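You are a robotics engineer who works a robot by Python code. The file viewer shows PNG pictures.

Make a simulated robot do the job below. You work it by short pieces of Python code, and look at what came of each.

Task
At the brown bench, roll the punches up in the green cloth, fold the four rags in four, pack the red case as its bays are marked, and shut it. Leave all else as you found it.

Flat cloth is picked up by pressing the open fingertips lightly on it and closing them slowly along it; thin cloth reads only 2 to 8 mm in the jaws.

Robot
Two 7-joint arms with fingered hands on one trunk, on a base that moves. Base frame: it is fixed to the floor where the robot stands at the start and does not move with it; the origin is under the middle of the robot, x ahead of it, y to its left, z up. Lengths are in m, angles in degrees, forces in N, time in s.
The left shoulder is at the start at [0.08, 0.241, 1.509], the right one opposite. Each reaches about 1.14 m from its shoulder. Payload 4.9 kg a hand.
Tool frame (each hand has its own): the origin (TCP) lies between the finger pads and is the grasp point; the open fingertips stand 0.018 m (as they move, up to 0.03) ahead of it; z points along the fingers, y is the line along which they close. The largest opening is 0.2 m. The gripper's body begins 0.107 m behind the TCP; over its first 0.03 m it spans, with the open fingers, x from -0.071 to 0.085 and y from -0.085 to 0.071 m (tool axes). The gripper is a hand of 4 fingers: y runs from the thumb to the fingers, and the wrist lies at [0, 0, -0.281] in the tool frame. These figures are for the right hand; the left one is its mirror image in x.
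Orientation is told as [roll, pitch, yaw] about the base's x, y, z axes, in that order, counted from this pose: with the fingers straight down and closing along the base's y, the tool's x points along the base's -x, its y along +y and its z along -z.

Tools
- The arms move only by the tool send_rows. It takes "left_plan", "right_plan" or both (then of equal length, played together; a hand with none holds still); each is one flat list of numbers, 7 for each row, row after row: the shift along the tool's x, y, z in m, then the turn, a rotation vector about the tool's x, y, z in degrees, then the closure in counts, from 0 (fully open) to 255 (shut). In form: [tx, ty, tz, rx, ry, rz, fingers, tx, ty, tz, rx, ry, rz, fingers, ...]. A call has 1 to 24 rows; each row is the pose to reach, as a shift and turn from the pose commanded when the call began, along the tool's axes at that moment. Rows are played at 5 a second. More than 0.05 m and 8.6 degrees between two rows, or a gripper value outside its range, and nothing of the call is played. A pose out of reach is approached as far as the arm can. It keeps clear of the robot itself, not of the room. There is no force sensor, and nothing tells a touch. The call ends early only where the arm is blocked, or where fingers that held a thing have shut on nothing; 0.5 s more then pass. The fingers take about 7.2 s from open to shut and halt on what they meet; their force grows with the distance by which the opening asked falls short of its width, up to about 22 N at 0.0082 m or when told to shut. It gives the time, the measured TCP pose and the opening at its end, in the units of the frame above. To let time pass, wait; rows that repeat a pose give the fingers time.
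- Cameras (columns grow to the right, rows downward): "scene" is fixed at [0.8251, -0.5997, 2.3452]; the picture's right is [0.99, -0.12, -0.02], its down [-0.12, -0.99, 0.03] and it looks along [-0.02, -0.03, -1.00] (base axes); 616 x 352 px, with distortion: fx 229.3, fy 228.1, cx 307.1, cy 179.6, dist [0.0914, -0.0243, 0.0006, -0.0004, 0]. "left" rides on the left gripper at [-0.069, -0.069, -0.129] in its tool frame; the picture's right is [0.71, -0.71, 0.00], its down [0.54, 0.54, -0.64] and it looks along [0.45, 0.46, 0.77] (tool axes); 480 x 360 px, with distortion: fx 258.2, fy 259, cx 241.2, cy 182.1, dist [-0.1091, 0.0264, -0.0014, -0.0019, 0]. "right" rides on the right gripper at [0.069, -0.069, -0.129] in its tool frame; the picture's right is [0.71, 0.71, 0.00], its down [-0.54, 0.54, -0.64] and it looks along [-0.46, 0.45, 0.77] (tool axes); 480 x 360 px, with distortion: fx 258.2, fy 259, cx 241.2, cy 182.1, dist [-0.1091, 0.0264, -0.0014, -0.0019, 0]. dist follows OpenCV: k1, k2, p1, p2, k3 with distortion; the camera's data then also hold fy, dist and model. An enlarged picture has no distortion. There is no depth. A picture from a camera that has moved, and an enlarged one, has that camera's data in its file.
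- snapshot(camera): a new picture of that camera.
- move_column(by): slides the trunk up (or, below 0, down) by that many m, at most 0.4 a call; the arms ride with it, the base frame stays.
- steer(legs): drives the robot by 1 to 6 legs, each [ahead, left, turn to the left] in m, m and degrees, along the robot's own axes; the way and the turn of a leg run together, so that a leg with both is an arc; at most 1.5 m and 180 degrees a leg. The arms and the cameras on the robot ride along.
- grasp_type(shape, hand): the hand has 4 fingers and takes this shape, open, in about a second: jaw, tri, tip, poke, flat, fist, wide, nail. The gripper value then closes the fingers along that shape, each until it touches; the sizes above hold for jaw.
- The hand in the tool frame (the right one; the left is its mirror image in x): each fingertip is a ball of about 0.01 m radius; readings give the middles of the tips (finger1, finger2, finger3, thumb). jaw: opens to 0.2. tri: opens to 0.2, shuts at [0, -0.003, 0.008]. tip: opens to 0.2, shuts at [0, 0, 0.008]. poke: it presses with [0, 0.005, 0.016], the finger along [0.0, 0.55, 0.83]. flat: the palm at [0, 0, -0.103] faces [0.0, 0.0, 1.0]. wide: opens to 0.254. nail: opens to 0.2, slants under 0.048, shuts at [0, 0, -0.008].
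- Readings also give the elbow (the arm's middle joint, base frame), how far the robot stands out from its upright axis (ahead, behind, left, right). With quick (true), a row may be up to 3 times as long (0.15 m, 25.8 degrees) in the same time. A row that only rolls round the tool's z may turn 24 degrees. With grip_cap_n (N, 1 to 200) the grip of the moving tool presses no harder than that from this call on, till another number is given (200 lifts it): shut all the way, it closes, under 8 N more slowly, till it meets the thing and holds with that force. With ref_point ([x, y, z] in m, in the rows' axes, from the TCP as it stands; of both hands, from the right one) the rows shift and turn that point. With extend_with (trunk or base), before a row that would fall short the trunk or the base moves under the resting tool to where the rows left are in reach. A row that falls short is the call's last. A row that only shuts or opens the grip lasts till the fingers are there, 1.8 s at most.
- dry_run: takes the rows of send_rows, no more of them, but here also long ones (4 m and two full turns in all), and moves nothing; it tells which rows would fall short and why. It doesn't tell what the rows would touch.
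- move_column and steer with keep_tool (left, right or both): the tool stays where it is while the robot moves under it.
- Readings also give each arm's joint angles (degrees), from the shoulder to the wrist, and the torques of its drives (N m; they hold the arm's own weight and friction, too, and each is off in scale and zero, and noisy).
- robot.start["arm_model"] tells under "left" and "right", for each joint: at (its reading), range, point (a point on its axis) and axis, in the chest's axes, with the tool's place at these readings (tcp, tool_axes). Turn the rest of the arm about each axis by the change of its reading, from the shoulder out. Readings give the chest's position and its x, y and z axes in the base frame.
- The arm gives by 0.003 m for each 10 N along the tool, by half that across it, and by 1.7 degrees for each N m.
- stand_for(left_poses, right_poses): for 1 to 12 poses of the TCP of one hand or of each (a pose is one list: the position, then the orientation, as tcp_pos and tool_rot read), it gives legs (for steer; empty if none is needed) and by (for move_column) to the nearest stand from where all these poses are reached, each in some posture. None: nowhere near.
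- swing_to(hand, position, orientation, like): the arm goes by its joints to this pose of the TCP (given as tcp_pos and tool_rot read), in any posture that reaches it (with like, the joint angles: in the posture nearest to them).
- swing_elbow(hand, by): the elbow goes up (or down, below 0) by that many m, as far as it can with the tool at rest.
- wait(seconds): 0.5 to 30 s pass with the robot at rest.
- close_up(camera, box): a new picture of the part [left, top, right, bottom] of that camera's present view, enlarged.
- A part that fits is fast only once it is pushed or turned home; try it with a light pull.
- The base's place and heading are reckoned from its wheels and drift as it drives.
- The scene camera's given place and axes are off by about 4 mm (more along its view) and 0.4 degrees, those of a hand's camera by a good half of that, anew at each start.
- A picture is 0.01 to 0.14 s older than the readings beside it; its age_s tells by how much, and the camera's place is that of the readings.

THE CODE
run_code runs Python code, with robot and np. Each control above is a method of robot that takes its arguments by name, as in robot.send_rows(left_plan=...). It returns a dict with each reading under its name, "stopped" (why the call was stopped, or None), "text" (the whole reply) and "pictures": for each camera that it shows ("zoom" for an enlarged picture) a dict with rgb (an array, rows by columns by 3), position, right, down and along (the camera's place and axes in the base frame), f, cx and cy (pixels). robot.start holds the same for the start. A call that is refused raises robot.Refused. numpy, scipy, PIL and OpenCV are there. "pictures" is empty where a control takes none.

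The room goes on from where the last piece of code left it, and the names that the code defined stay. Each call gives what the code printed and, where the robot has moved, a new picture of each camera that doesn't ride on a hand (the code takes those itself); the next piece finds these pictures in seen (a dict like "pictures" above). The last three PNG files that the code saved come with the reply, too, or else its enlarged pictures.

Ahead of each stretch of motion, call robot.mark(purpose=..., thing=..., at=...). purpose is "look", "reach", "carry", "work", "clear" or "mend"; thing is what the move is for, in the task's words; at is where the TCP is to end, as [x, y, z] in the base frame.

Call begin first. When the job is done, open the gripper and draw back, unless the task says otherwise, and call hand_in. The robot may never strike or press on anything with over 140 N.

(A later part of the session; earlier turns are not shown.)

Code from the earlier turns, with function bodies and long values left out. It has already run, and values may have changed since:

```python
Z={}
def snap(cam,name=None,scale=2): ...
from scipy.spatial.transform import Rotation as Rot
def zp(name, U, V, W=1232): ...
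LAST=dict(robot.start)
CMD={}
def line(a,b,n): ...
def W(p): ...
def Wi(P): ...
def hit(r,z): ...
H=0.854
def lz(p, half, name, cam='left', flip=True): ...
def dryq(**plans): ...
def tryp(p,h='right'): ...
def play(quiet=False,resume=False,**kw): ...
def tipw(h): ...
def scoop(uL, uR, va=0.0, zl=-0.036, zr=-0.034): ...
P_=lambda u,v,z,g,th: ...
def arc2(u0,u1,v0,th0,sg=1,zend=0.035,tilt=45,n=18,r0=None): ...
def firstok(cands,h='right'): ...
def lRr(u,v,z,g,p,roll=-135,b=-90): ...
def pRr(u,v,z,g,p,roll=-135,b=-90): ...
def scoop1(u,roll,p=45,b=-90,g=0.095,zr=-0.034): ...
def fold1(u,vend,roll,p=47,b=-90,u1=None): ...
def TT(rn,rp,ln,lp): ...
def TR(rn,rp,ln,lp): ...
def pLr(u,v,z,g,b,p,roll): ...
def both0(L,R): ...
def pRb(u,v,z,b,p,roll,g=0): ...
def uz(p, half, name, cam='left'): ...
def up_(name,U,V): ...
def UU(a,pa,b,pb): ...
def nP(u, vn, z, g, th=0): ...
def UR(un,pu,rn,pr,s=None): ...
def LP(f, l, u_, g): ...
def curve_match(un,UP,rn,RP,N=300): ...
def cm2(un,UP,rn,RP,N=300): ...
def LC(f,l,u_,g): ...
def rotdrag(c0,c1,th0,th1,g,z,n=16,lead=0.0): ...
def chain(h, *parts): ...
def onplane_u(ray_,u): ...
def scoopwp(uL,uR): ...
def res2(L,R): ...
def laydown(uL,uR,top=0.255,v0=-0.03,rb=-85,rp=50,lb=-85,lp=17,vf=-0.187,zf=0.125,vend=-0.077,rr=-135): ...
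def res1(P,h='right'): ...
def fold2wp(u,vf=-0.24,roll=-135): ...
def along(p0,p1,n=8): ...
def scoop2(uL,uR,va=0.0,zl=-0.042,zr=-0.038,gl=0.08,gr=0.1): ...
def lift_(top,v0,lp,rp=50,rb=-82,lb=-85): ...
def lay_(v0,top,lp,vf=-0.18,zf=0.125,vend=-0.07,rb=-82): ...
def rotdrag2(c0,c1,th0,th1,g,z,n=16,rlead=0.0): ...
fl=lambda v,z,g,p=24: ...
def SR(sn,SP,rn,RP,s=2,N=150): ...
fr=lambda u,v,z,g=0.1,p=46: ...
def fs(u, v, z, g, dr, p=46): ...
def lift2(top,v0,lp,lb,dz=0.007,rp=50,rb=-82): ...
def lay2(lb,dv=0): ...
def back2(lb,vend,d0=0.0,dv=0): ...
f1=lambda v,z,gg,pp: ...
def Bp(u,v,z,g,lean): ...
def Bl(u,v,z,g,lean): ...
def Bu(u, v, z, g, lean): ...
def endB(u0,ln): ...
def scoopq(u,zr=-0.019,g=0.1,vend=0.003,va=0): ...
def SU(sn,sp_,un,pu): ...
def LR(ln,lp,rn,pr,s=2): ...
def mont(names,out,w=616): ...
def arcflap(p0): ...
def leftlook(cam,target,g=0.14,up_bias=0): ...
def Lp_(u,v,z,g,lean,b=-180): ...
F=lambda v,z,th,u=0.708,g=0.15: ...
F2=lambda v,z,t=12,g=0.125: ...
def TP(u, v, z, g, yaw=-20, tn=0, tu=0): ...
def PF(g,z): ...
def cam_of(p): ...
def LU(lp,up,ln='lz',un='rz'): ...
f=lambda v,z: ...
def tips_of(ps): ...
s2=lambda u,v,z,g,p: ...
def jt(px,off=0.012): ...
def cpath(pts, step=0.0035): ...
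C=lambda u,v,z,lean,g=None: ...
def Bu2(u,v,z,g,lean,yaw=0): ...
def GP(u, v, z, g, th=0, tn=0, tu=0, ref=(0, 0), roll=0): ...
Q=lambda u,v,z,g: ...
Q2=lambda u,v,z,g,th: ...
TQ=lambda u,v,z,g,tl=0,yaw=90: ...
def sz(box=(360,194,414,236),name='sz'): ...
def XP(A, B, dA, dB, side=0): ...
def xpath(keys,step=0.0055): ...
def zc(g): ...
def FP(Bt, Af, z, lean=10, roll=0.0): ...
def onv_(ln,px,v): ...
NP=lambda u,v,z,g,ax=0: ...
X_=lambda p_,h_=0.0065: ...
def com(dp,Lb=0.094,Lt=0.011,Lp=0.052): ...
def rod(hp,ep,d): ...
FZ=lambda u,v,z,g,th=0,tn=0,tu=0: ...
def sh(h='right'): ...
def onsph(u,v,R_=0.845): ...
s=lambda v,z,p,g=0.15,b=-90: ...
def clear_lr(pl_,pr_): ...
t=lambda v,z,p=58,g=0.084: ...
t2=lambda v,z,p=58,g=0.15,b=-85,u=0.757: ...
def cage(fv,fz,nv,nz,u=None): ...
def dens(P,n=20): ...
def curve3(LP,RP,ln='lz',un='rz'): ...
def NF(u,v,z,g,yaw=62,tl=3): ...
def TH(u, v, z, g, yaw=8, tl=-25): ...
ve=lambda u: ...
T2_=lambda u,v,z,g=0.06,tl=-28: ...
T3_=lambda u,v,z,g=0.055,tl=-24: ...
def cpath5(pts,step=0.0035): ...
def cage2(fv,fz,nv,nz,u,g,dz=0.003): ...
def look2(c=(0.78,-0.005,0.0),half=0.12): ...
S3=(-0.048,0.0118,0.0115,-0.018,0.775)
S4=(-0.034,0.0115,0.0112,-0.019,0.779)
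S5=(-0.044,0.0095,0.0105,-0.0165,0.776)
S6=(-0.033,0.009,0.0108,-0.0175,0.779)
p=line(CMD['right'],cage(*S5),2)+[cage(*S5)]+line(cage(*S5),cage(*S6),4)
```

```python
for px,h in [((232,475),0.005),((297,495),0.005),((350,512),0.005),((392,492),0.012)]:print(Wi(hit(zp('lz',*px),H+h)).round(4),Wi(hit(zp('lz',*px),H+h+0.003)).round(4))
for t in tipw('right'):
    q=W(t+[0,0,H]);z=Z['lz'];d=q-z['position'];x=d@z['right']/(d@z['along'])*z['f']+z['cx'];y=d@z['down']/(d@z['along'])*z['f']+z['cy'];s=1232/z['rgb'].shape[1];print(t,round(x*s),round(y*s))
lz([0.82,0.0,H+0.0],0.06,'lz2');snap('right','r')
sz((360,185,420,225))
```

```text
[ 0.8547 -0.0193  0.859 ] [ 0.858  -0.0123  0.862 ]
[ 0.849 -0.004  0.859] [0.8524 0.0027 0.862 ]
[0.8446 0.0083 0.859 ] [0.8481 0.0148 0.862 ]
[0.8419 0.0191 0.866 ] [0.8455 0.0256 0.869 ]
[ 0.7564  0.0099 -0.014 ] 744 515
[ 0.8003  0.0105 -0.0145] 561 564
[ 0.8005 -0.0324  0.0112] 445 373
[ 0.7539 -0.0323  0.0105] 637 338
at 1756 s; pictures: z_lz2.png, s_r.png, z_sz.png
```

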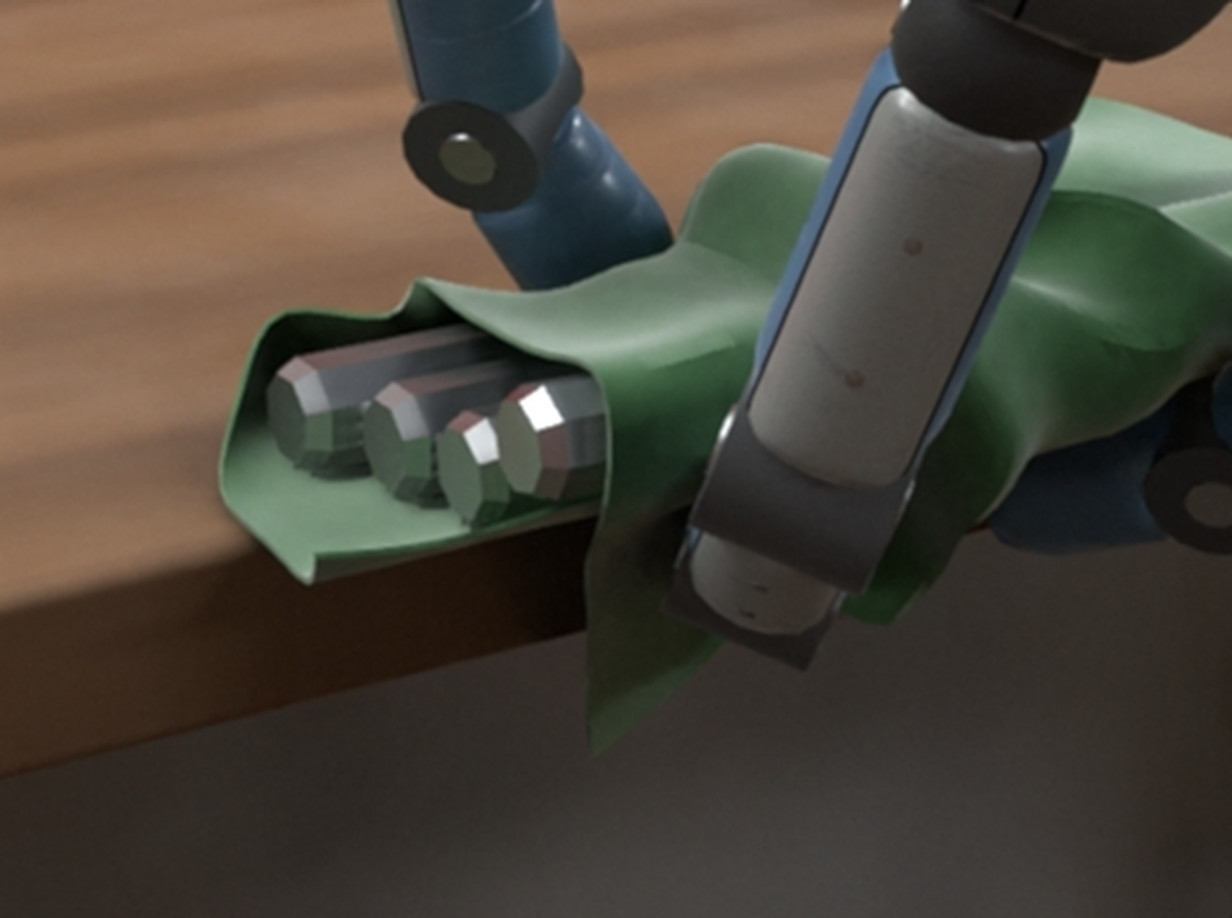

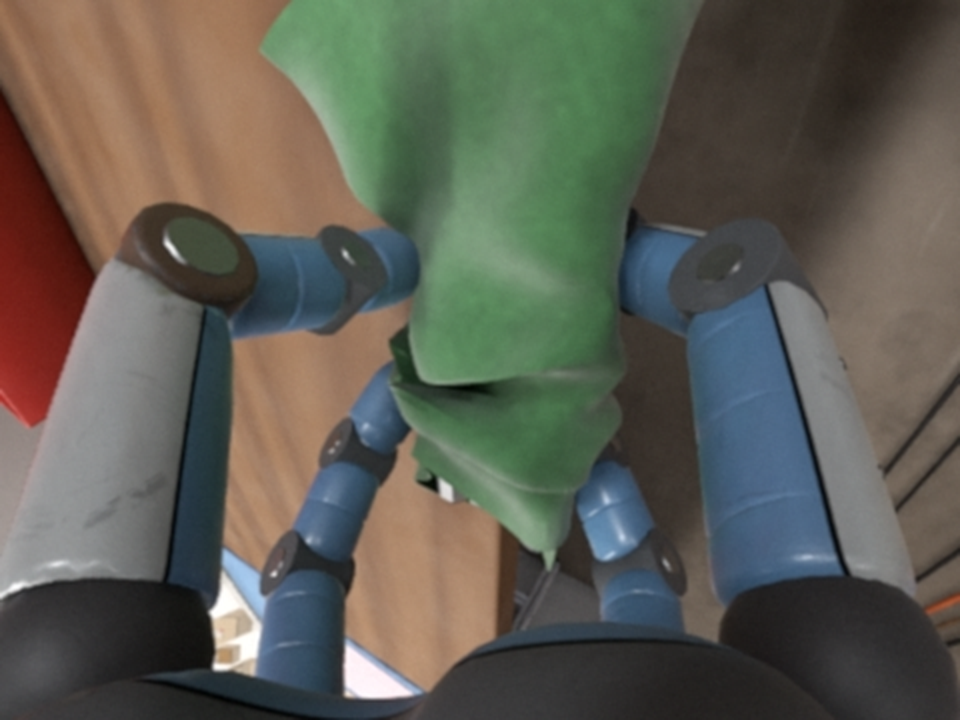

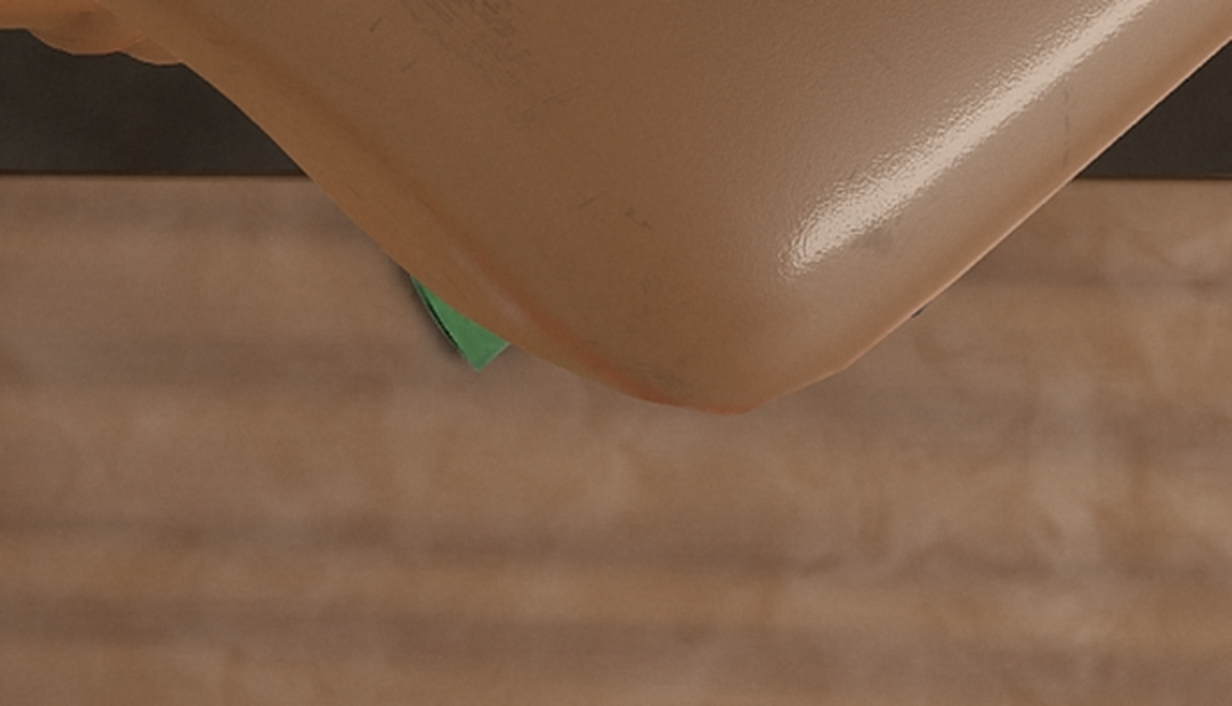

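```python
S7=(-0.0245,0.0088,0.0105,-0.018,0.78)
p=line(CMD['right'],cage(*S7),4)
print(tryp(p))
play(right=p,resume=True);print(tipw('right'),LAST['right_fingertips'],0.2*(1-CMD['right'][2]/255))
look2();lz([0.82,0.0,H+0.0],0.06,'lz2')
```

```text
True
right t 1757.2 tcp [ 0.7794 -0.0024  0.8567] err [-0.6 -0.2  0.9] gap 0.0501 q [9.6, -45.7, 24.2, 115.3, -19.6, -82.3, -26.5]
[[ 0.7596  0.0108 -0.014 ]
 [ 0.7988  0.0112 -0.0143]
 [ 0.8001 -0.026   0.0125]
 [ 0.7548 -0.0256  0.0121]] [[0.0286, 0.0004, 0.0052], [0.0014, 0.0286, 0.0052], [-0.0321, -0.0027, 0.0066], [0.0002, -0.0345, 0.0067]] 0.04334163937530036
at 1757 s; pictures: scene, z_lz.png, z_rz.png, z_lz2.png
```

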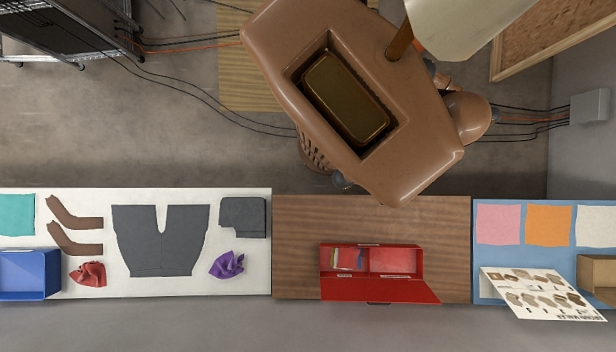

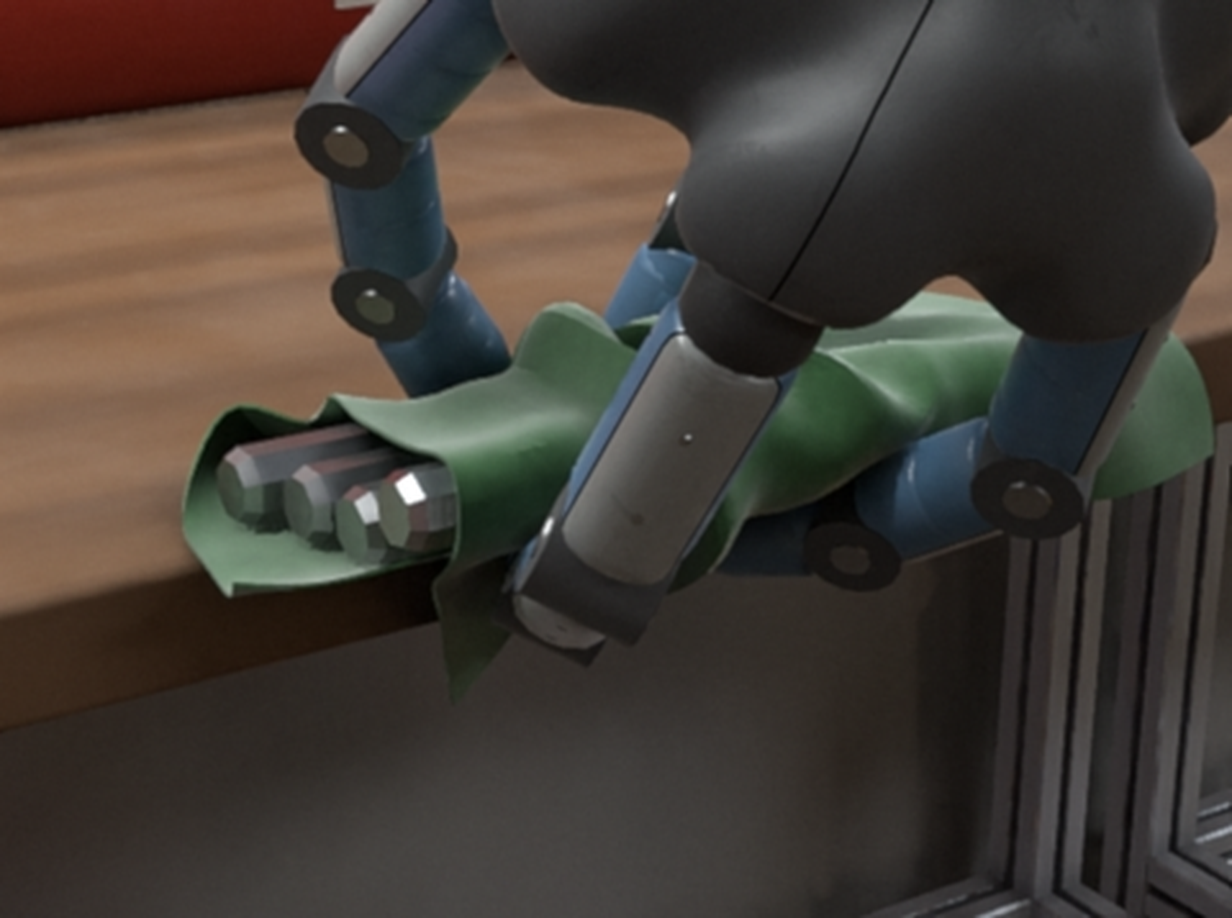

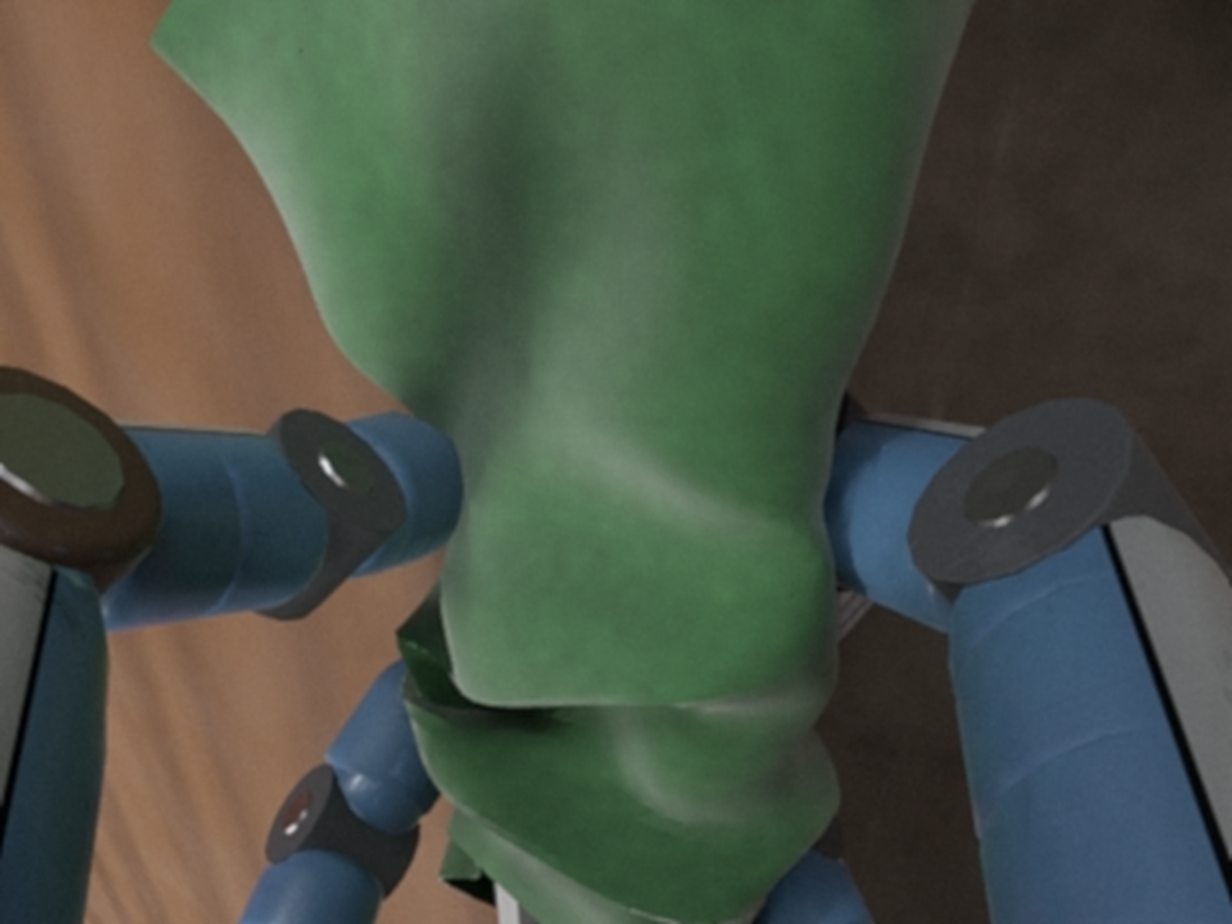

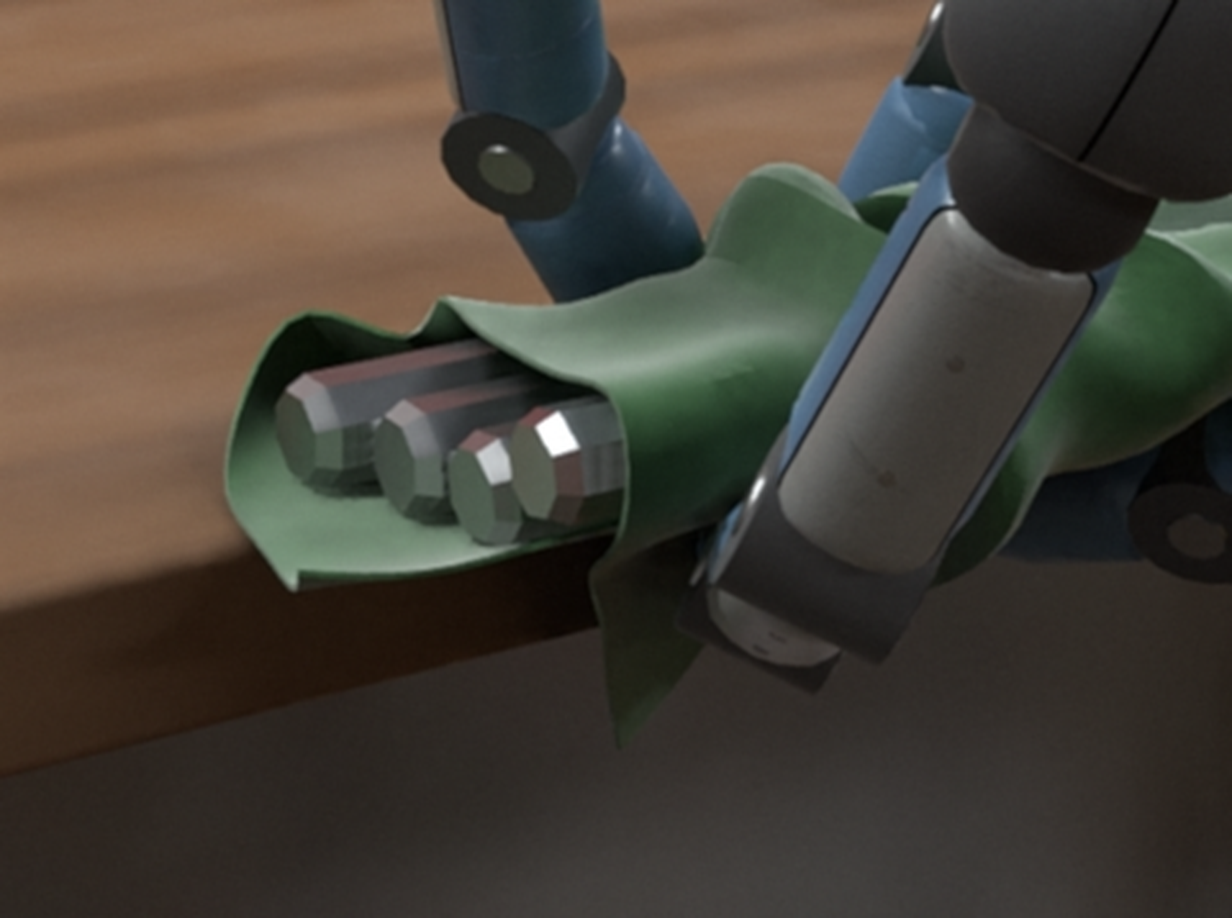

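```python
def NP_(u,nv,nz,lean,g,sp=0.045):
    # pose by the near tips' middle, for tip spacing sp
    L=np.radians(lean);return pRr(u,nv-sp/2*np.cos(L),nz+sp/2*np.sin(L),g,90-lean,-135,-90)
print(Wi(CMD['right'][0]),Wi(NP_(0.78,0.0105,-0.018,37.4,0.043,0.044)[0]))
wp=[NP_(0.78,0.012,-0.017,55,0.03),NP_(0.78,0.015,0.03,55,0.03),NP_(0.778,-0.1,0.07,55,0.03),NP_(0.775,-0.26,0.145,55,0.03),NP_(0.775,-0.42,0.14,55,0.03),NP_(0.775,-0.435,0.07,45,0.03),NP_(0.775,-0.43,0.03,30,0.03),NP_(0.775,-0.375,0.016,0,0.03),NP_(0.775,-0.45,0.035,0,0.03)]
t=dryq(right=wp);print(t)
```

```text
[ 0.78   -0.0021  0.8558] [ 0.78   -0.0021  0.8557]
['right hand would fall short: row 9 (row 9: the arm is stretched; short by 0.011 m and 0.0 degrees; the last pose is in reach with the trunk moved by -0.05 m; with extend_with the robot looks for a place from which the rows are in reach)', 'right fingertips at the last pose, as now bent (base frame): [[1.285, -1.256, 0.89], [1.323, -1.259, 0.891], [1.319, -1.305, 0.889], [1.275, -1.299, 0.889]]']
at 1757 s; pictures: scene
```

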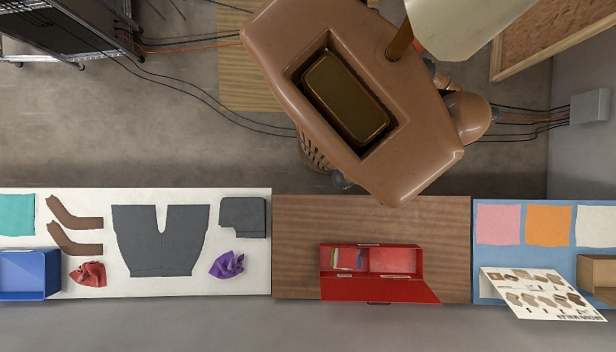

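```python
robot.mark(purpose='carry',thing='punch roll to its bay',at=list(W([0.775,-0.40,H+0.02])))
p=line(CMD['right'],NP_(0.78,0.0112,-0.0165,54,0.034,0.044),6)
print(tryp(p),clear_lr(CMD['left'],p))
play(right=p,resume=False);print(tipw('right'),LAST['right_fingertips'],0.2*(1-CMD['right'][2]/255))
look2();lz([0.82,0.0,H+0.0],0.06,'lz2')
```

```text
True 0.050948384738427444
right t 1759.7 tcp [0.7796 0.0047 0.8599] err [-0.4 -0.  -0.1] gap 0.0414 q [8.2, -41.3, 16.4, 108.0, -39.2, -90.2, -17.3]
[[ 0.7665  0.0116 -0.0121]
 [ 0.7925  0.0128 -0.0115]
 [ 0.7919 -0.0096  0.0188]
 [ 0.7623 -0.0096  0.0171]] [[0.0225, 0.0038, 0.005], [0.0043, 0.0224, 0.0037], [-0.022, -0.0046, 0.004], [-0.0001, -0.0246, 0.005]] 0.03400000000000001
at 1760 s; pictures: scene, z_lz.png, z_rz.png, z_lz2.png
```

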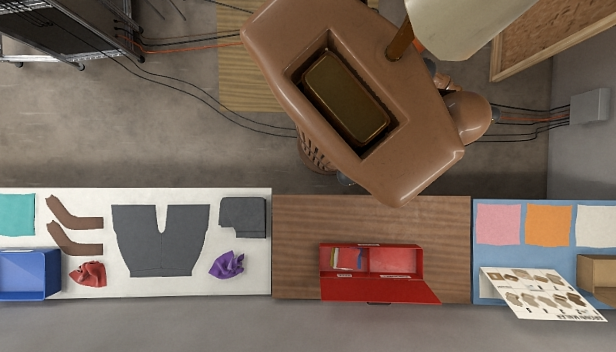

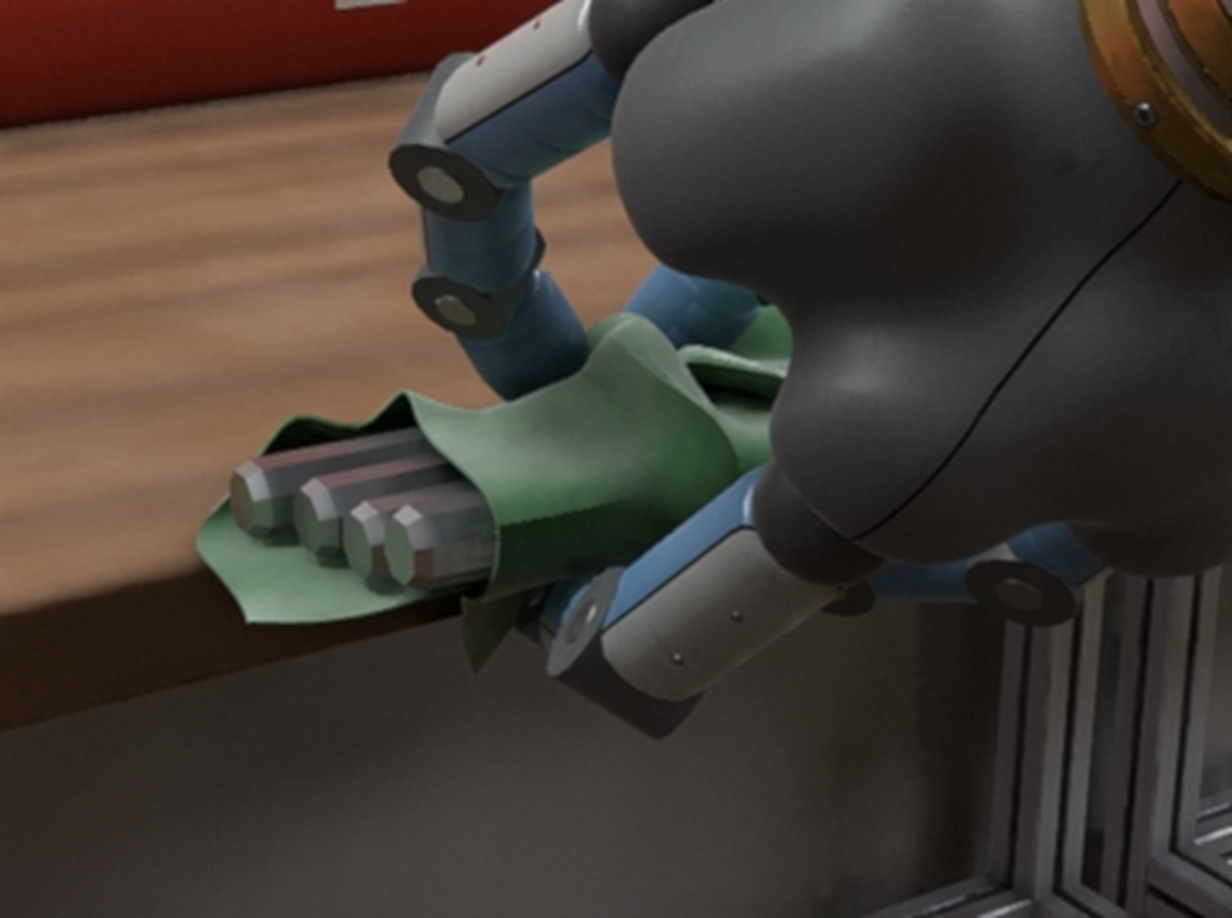

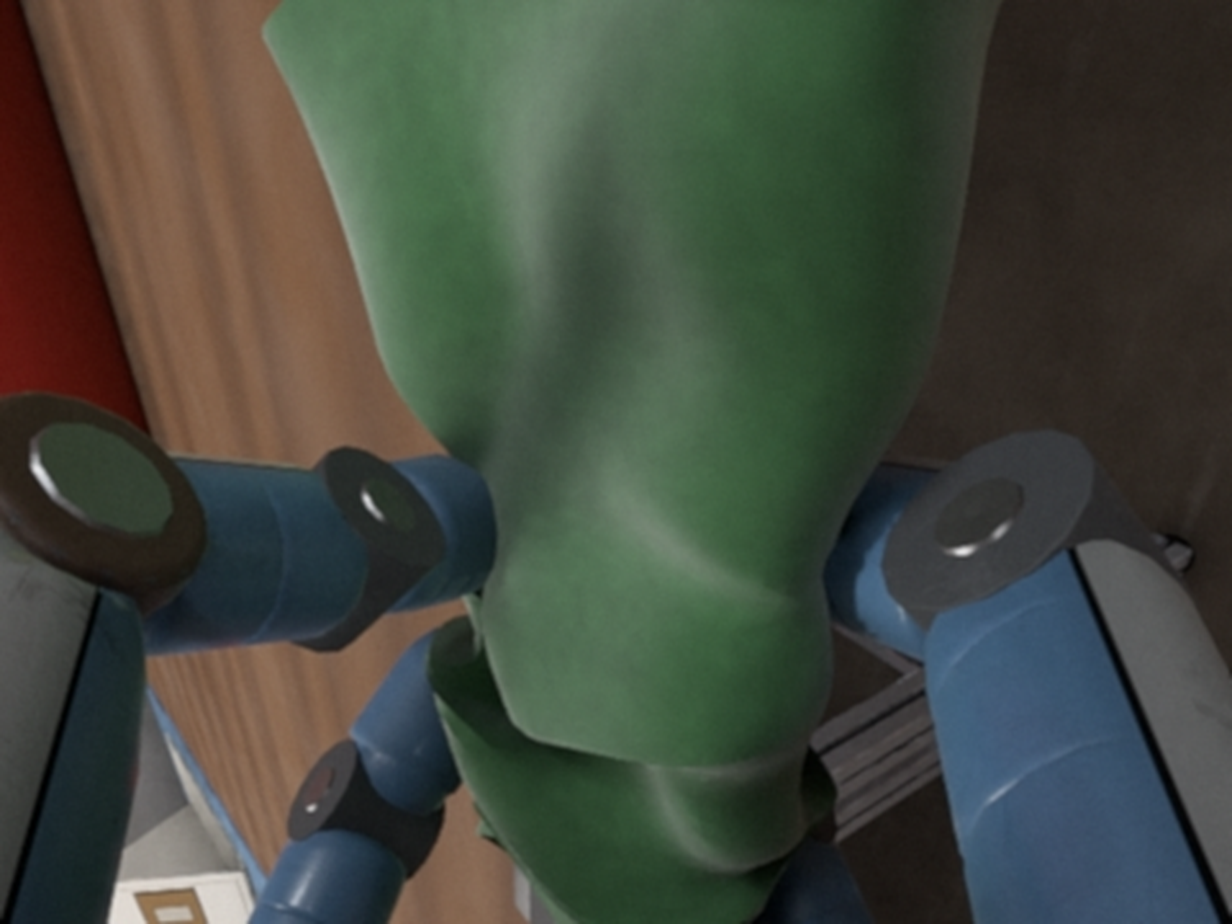

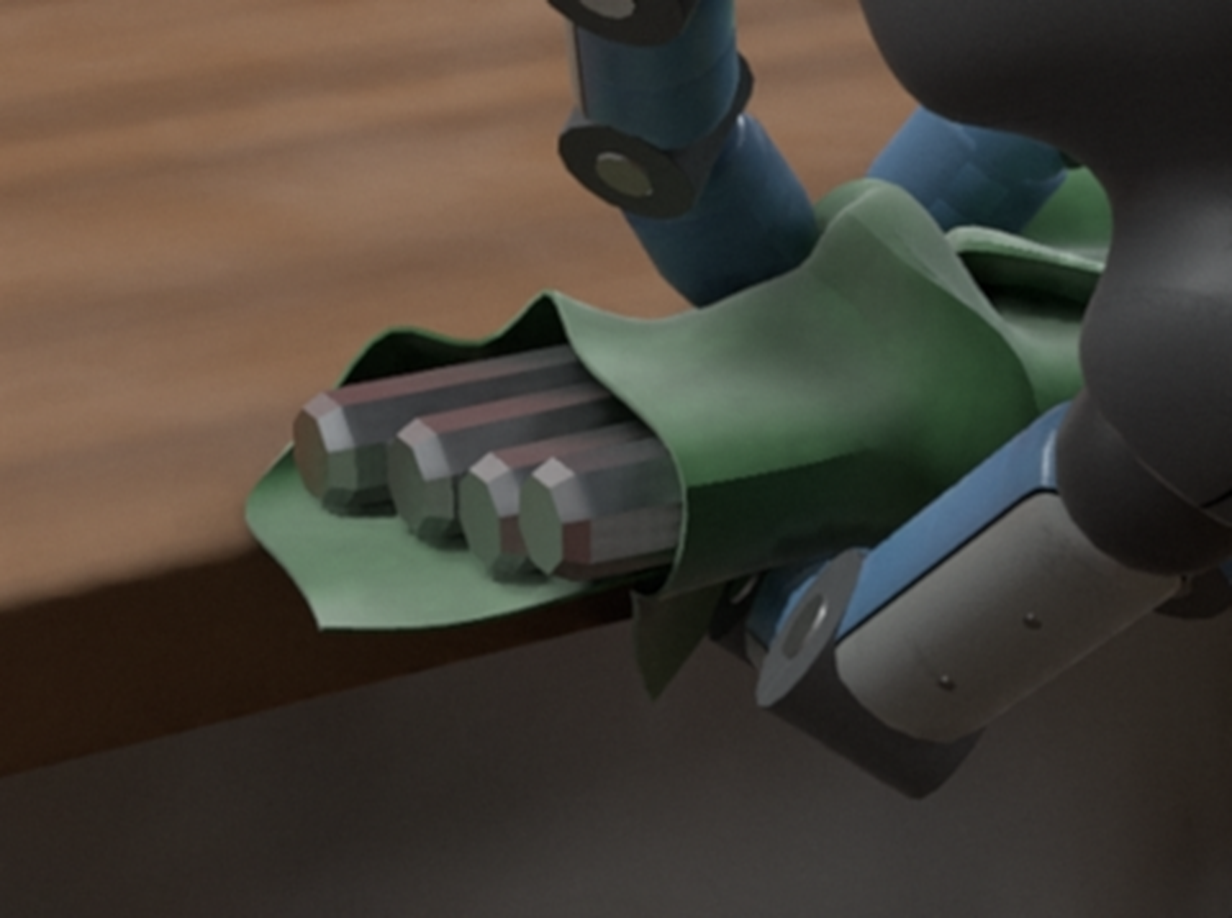

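```python
def tiltu(q,deg):
    # heads (+u) up by deg, about the TCP
    ax=W(np.array([0,1.,0]))-W(np.zeros(3));eu=W(np.array([1.,0,0]))-W(np.zeros(3))
    R=Rot.from_rotvec(np.radians(deg)*ax).as_matrix()
    if (R@eu)[2]*deg<0:R=R.T
    return [q[0],R@q[1],q[2]]
N2=lambda u,nv,nz,lean,t=0,g=0.034:tiltu(NP_(u,nv,nz,lean,g,0.044),t)
wp=[(N2(0.78,0.013,-0.008,54,3),2),(N2(0.78,0.0145,0.010,54,7),3),(N2(0.78,0.013,0.03,54,8),2),(N2(0.78,-0.005,0.04,54,8),2),(N2(0.779,-0.05,0.044,54,8),3),(N2(0.778,-0.085,0.046,54,8),3)]
p=firstok([wp]);print(clear_lr(CMD['left'],p),tips_of(p[-1]).round(4))
play(right=p,resume=False);print(tipw('right'),LAST['right_fingertips'])
look2((0.78,-0.09,0.05),0.14);lz([0.83,-0.09,H+0.06],0.07,'lz2')
```

```text
cand 0 15
0.0554210635332021 [[ 0.7622 -0.0869  0.0462]
 [ 0.7993 -0.0869  0.0514]
 [ 0.7951 -0.1089  0.0815]
 [ 0.758  -0.1089  0.0762]]
right t 1763.8 tcp [ 0.7778 -0.092   0.9217] err [-0.2 -0.5 -0.8] gap 0.033 q [8.6, -50.2, 26.5, 115.8, -34.2, -80.5, -17.1]
[[ 0.7622 -0.0866  0.0446]
 [ 0.7984 -0.088   0.0511]
 [ 0.7947 -0.1093  0.0808]
 [ 0.757  -0.1093  0.0753]] [[0.0273, 0.0008, 0.0078], [0.0, 0.0255, 0.0081], [-0.0264, -0.0001, 0.0078], [0.0006, -0.027, 0.0079]]
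at 1764 s; pictures: scene, z_lz.png, z_rz.png, z_lz2.png
```

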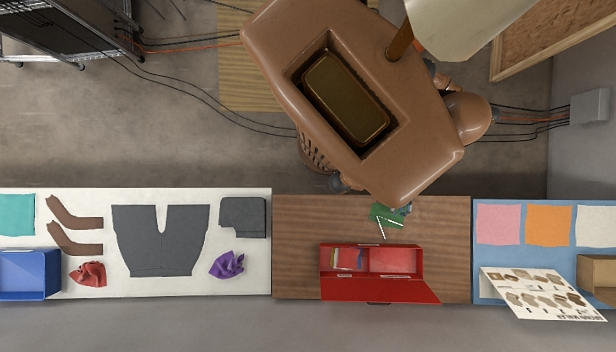

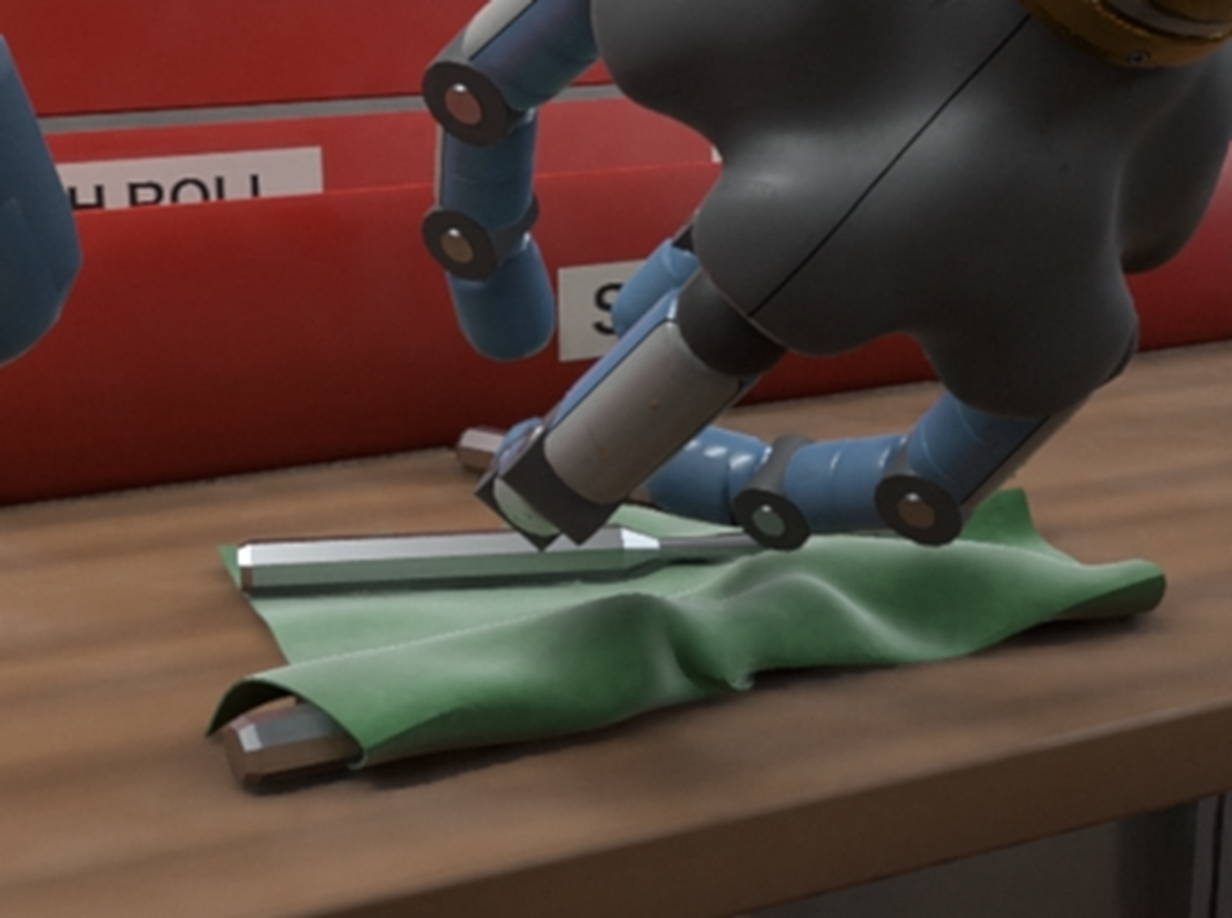

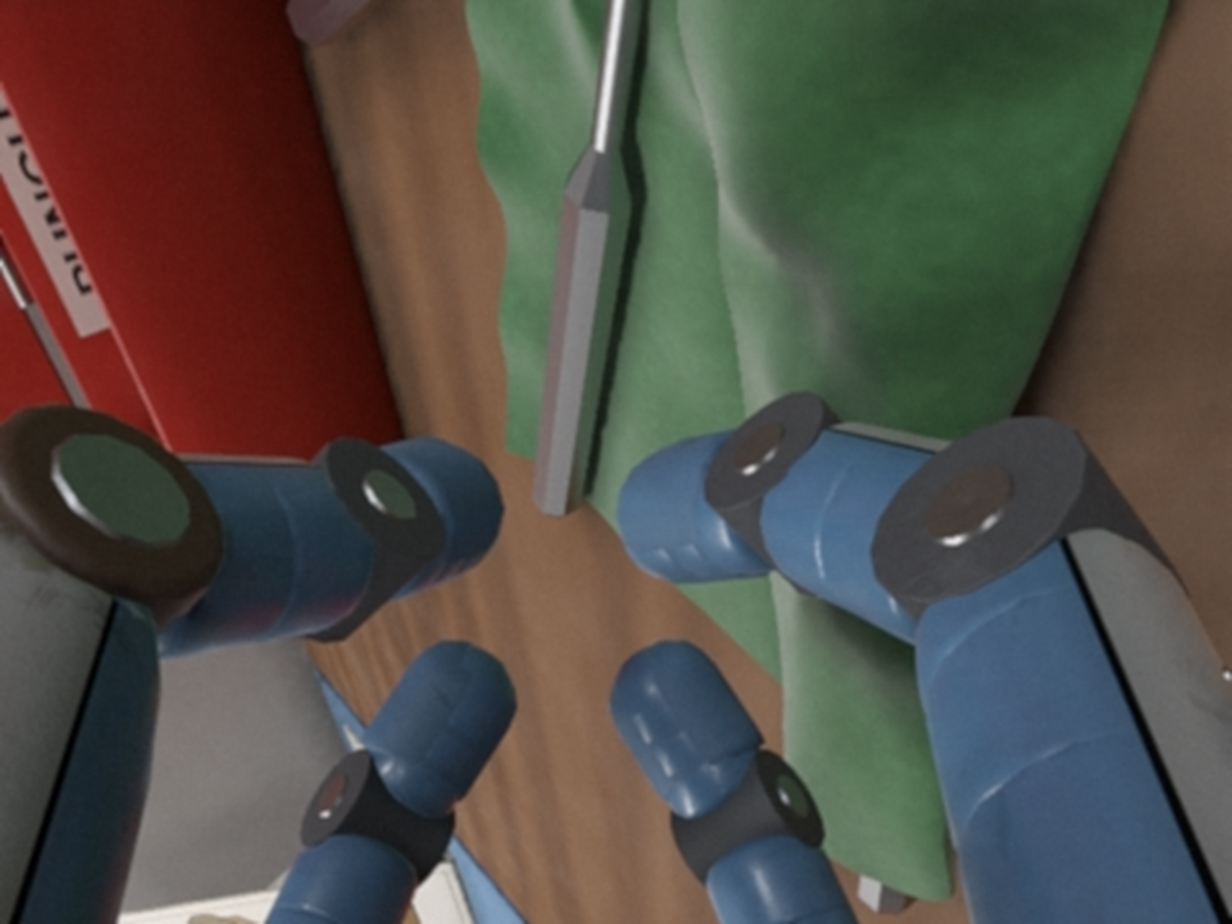

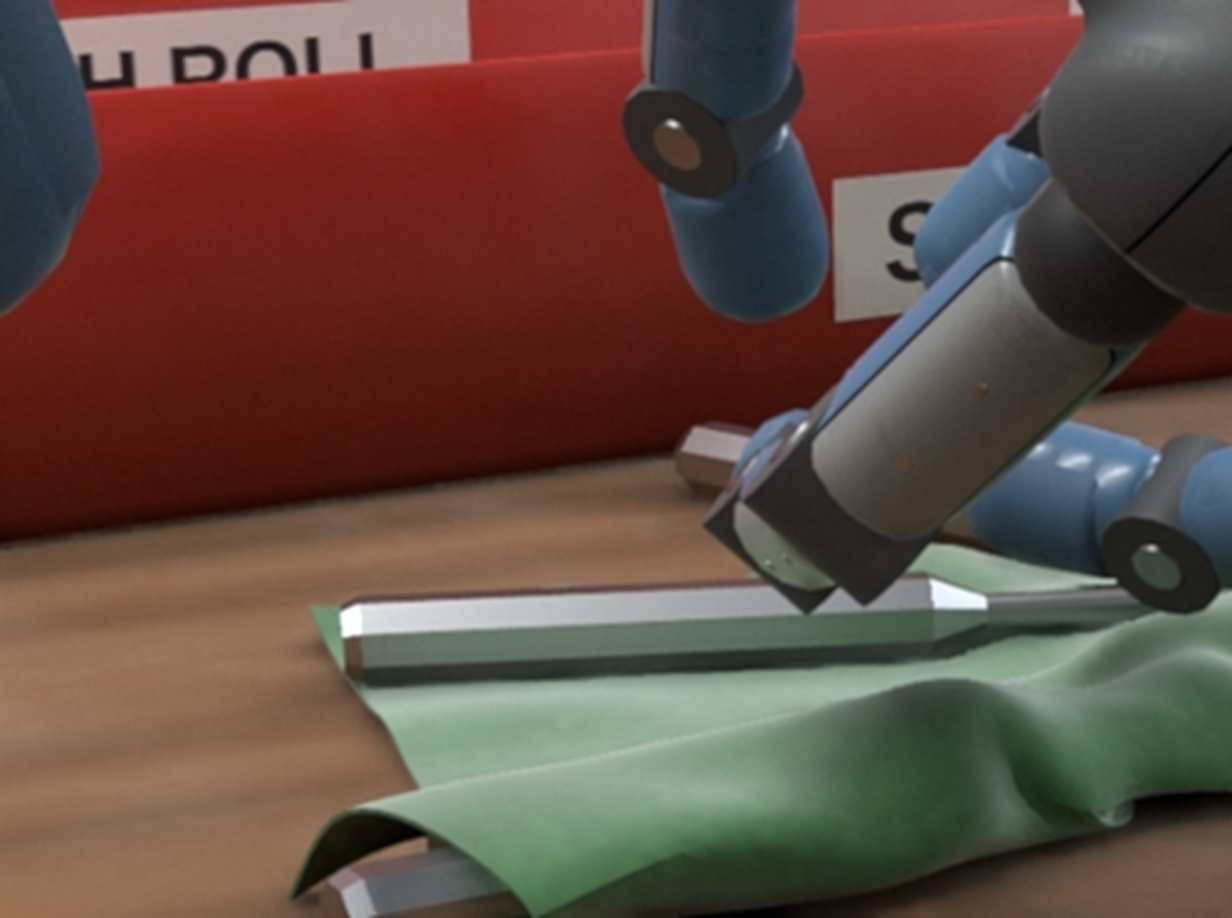

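```python
sz((355,190,425,248))
snap('left','l');snap('right','r')
print(LAST['stopped'])
```

```text
None
at 1764 s; pictures: z_sz.png, s_l.png, s_r.png
```

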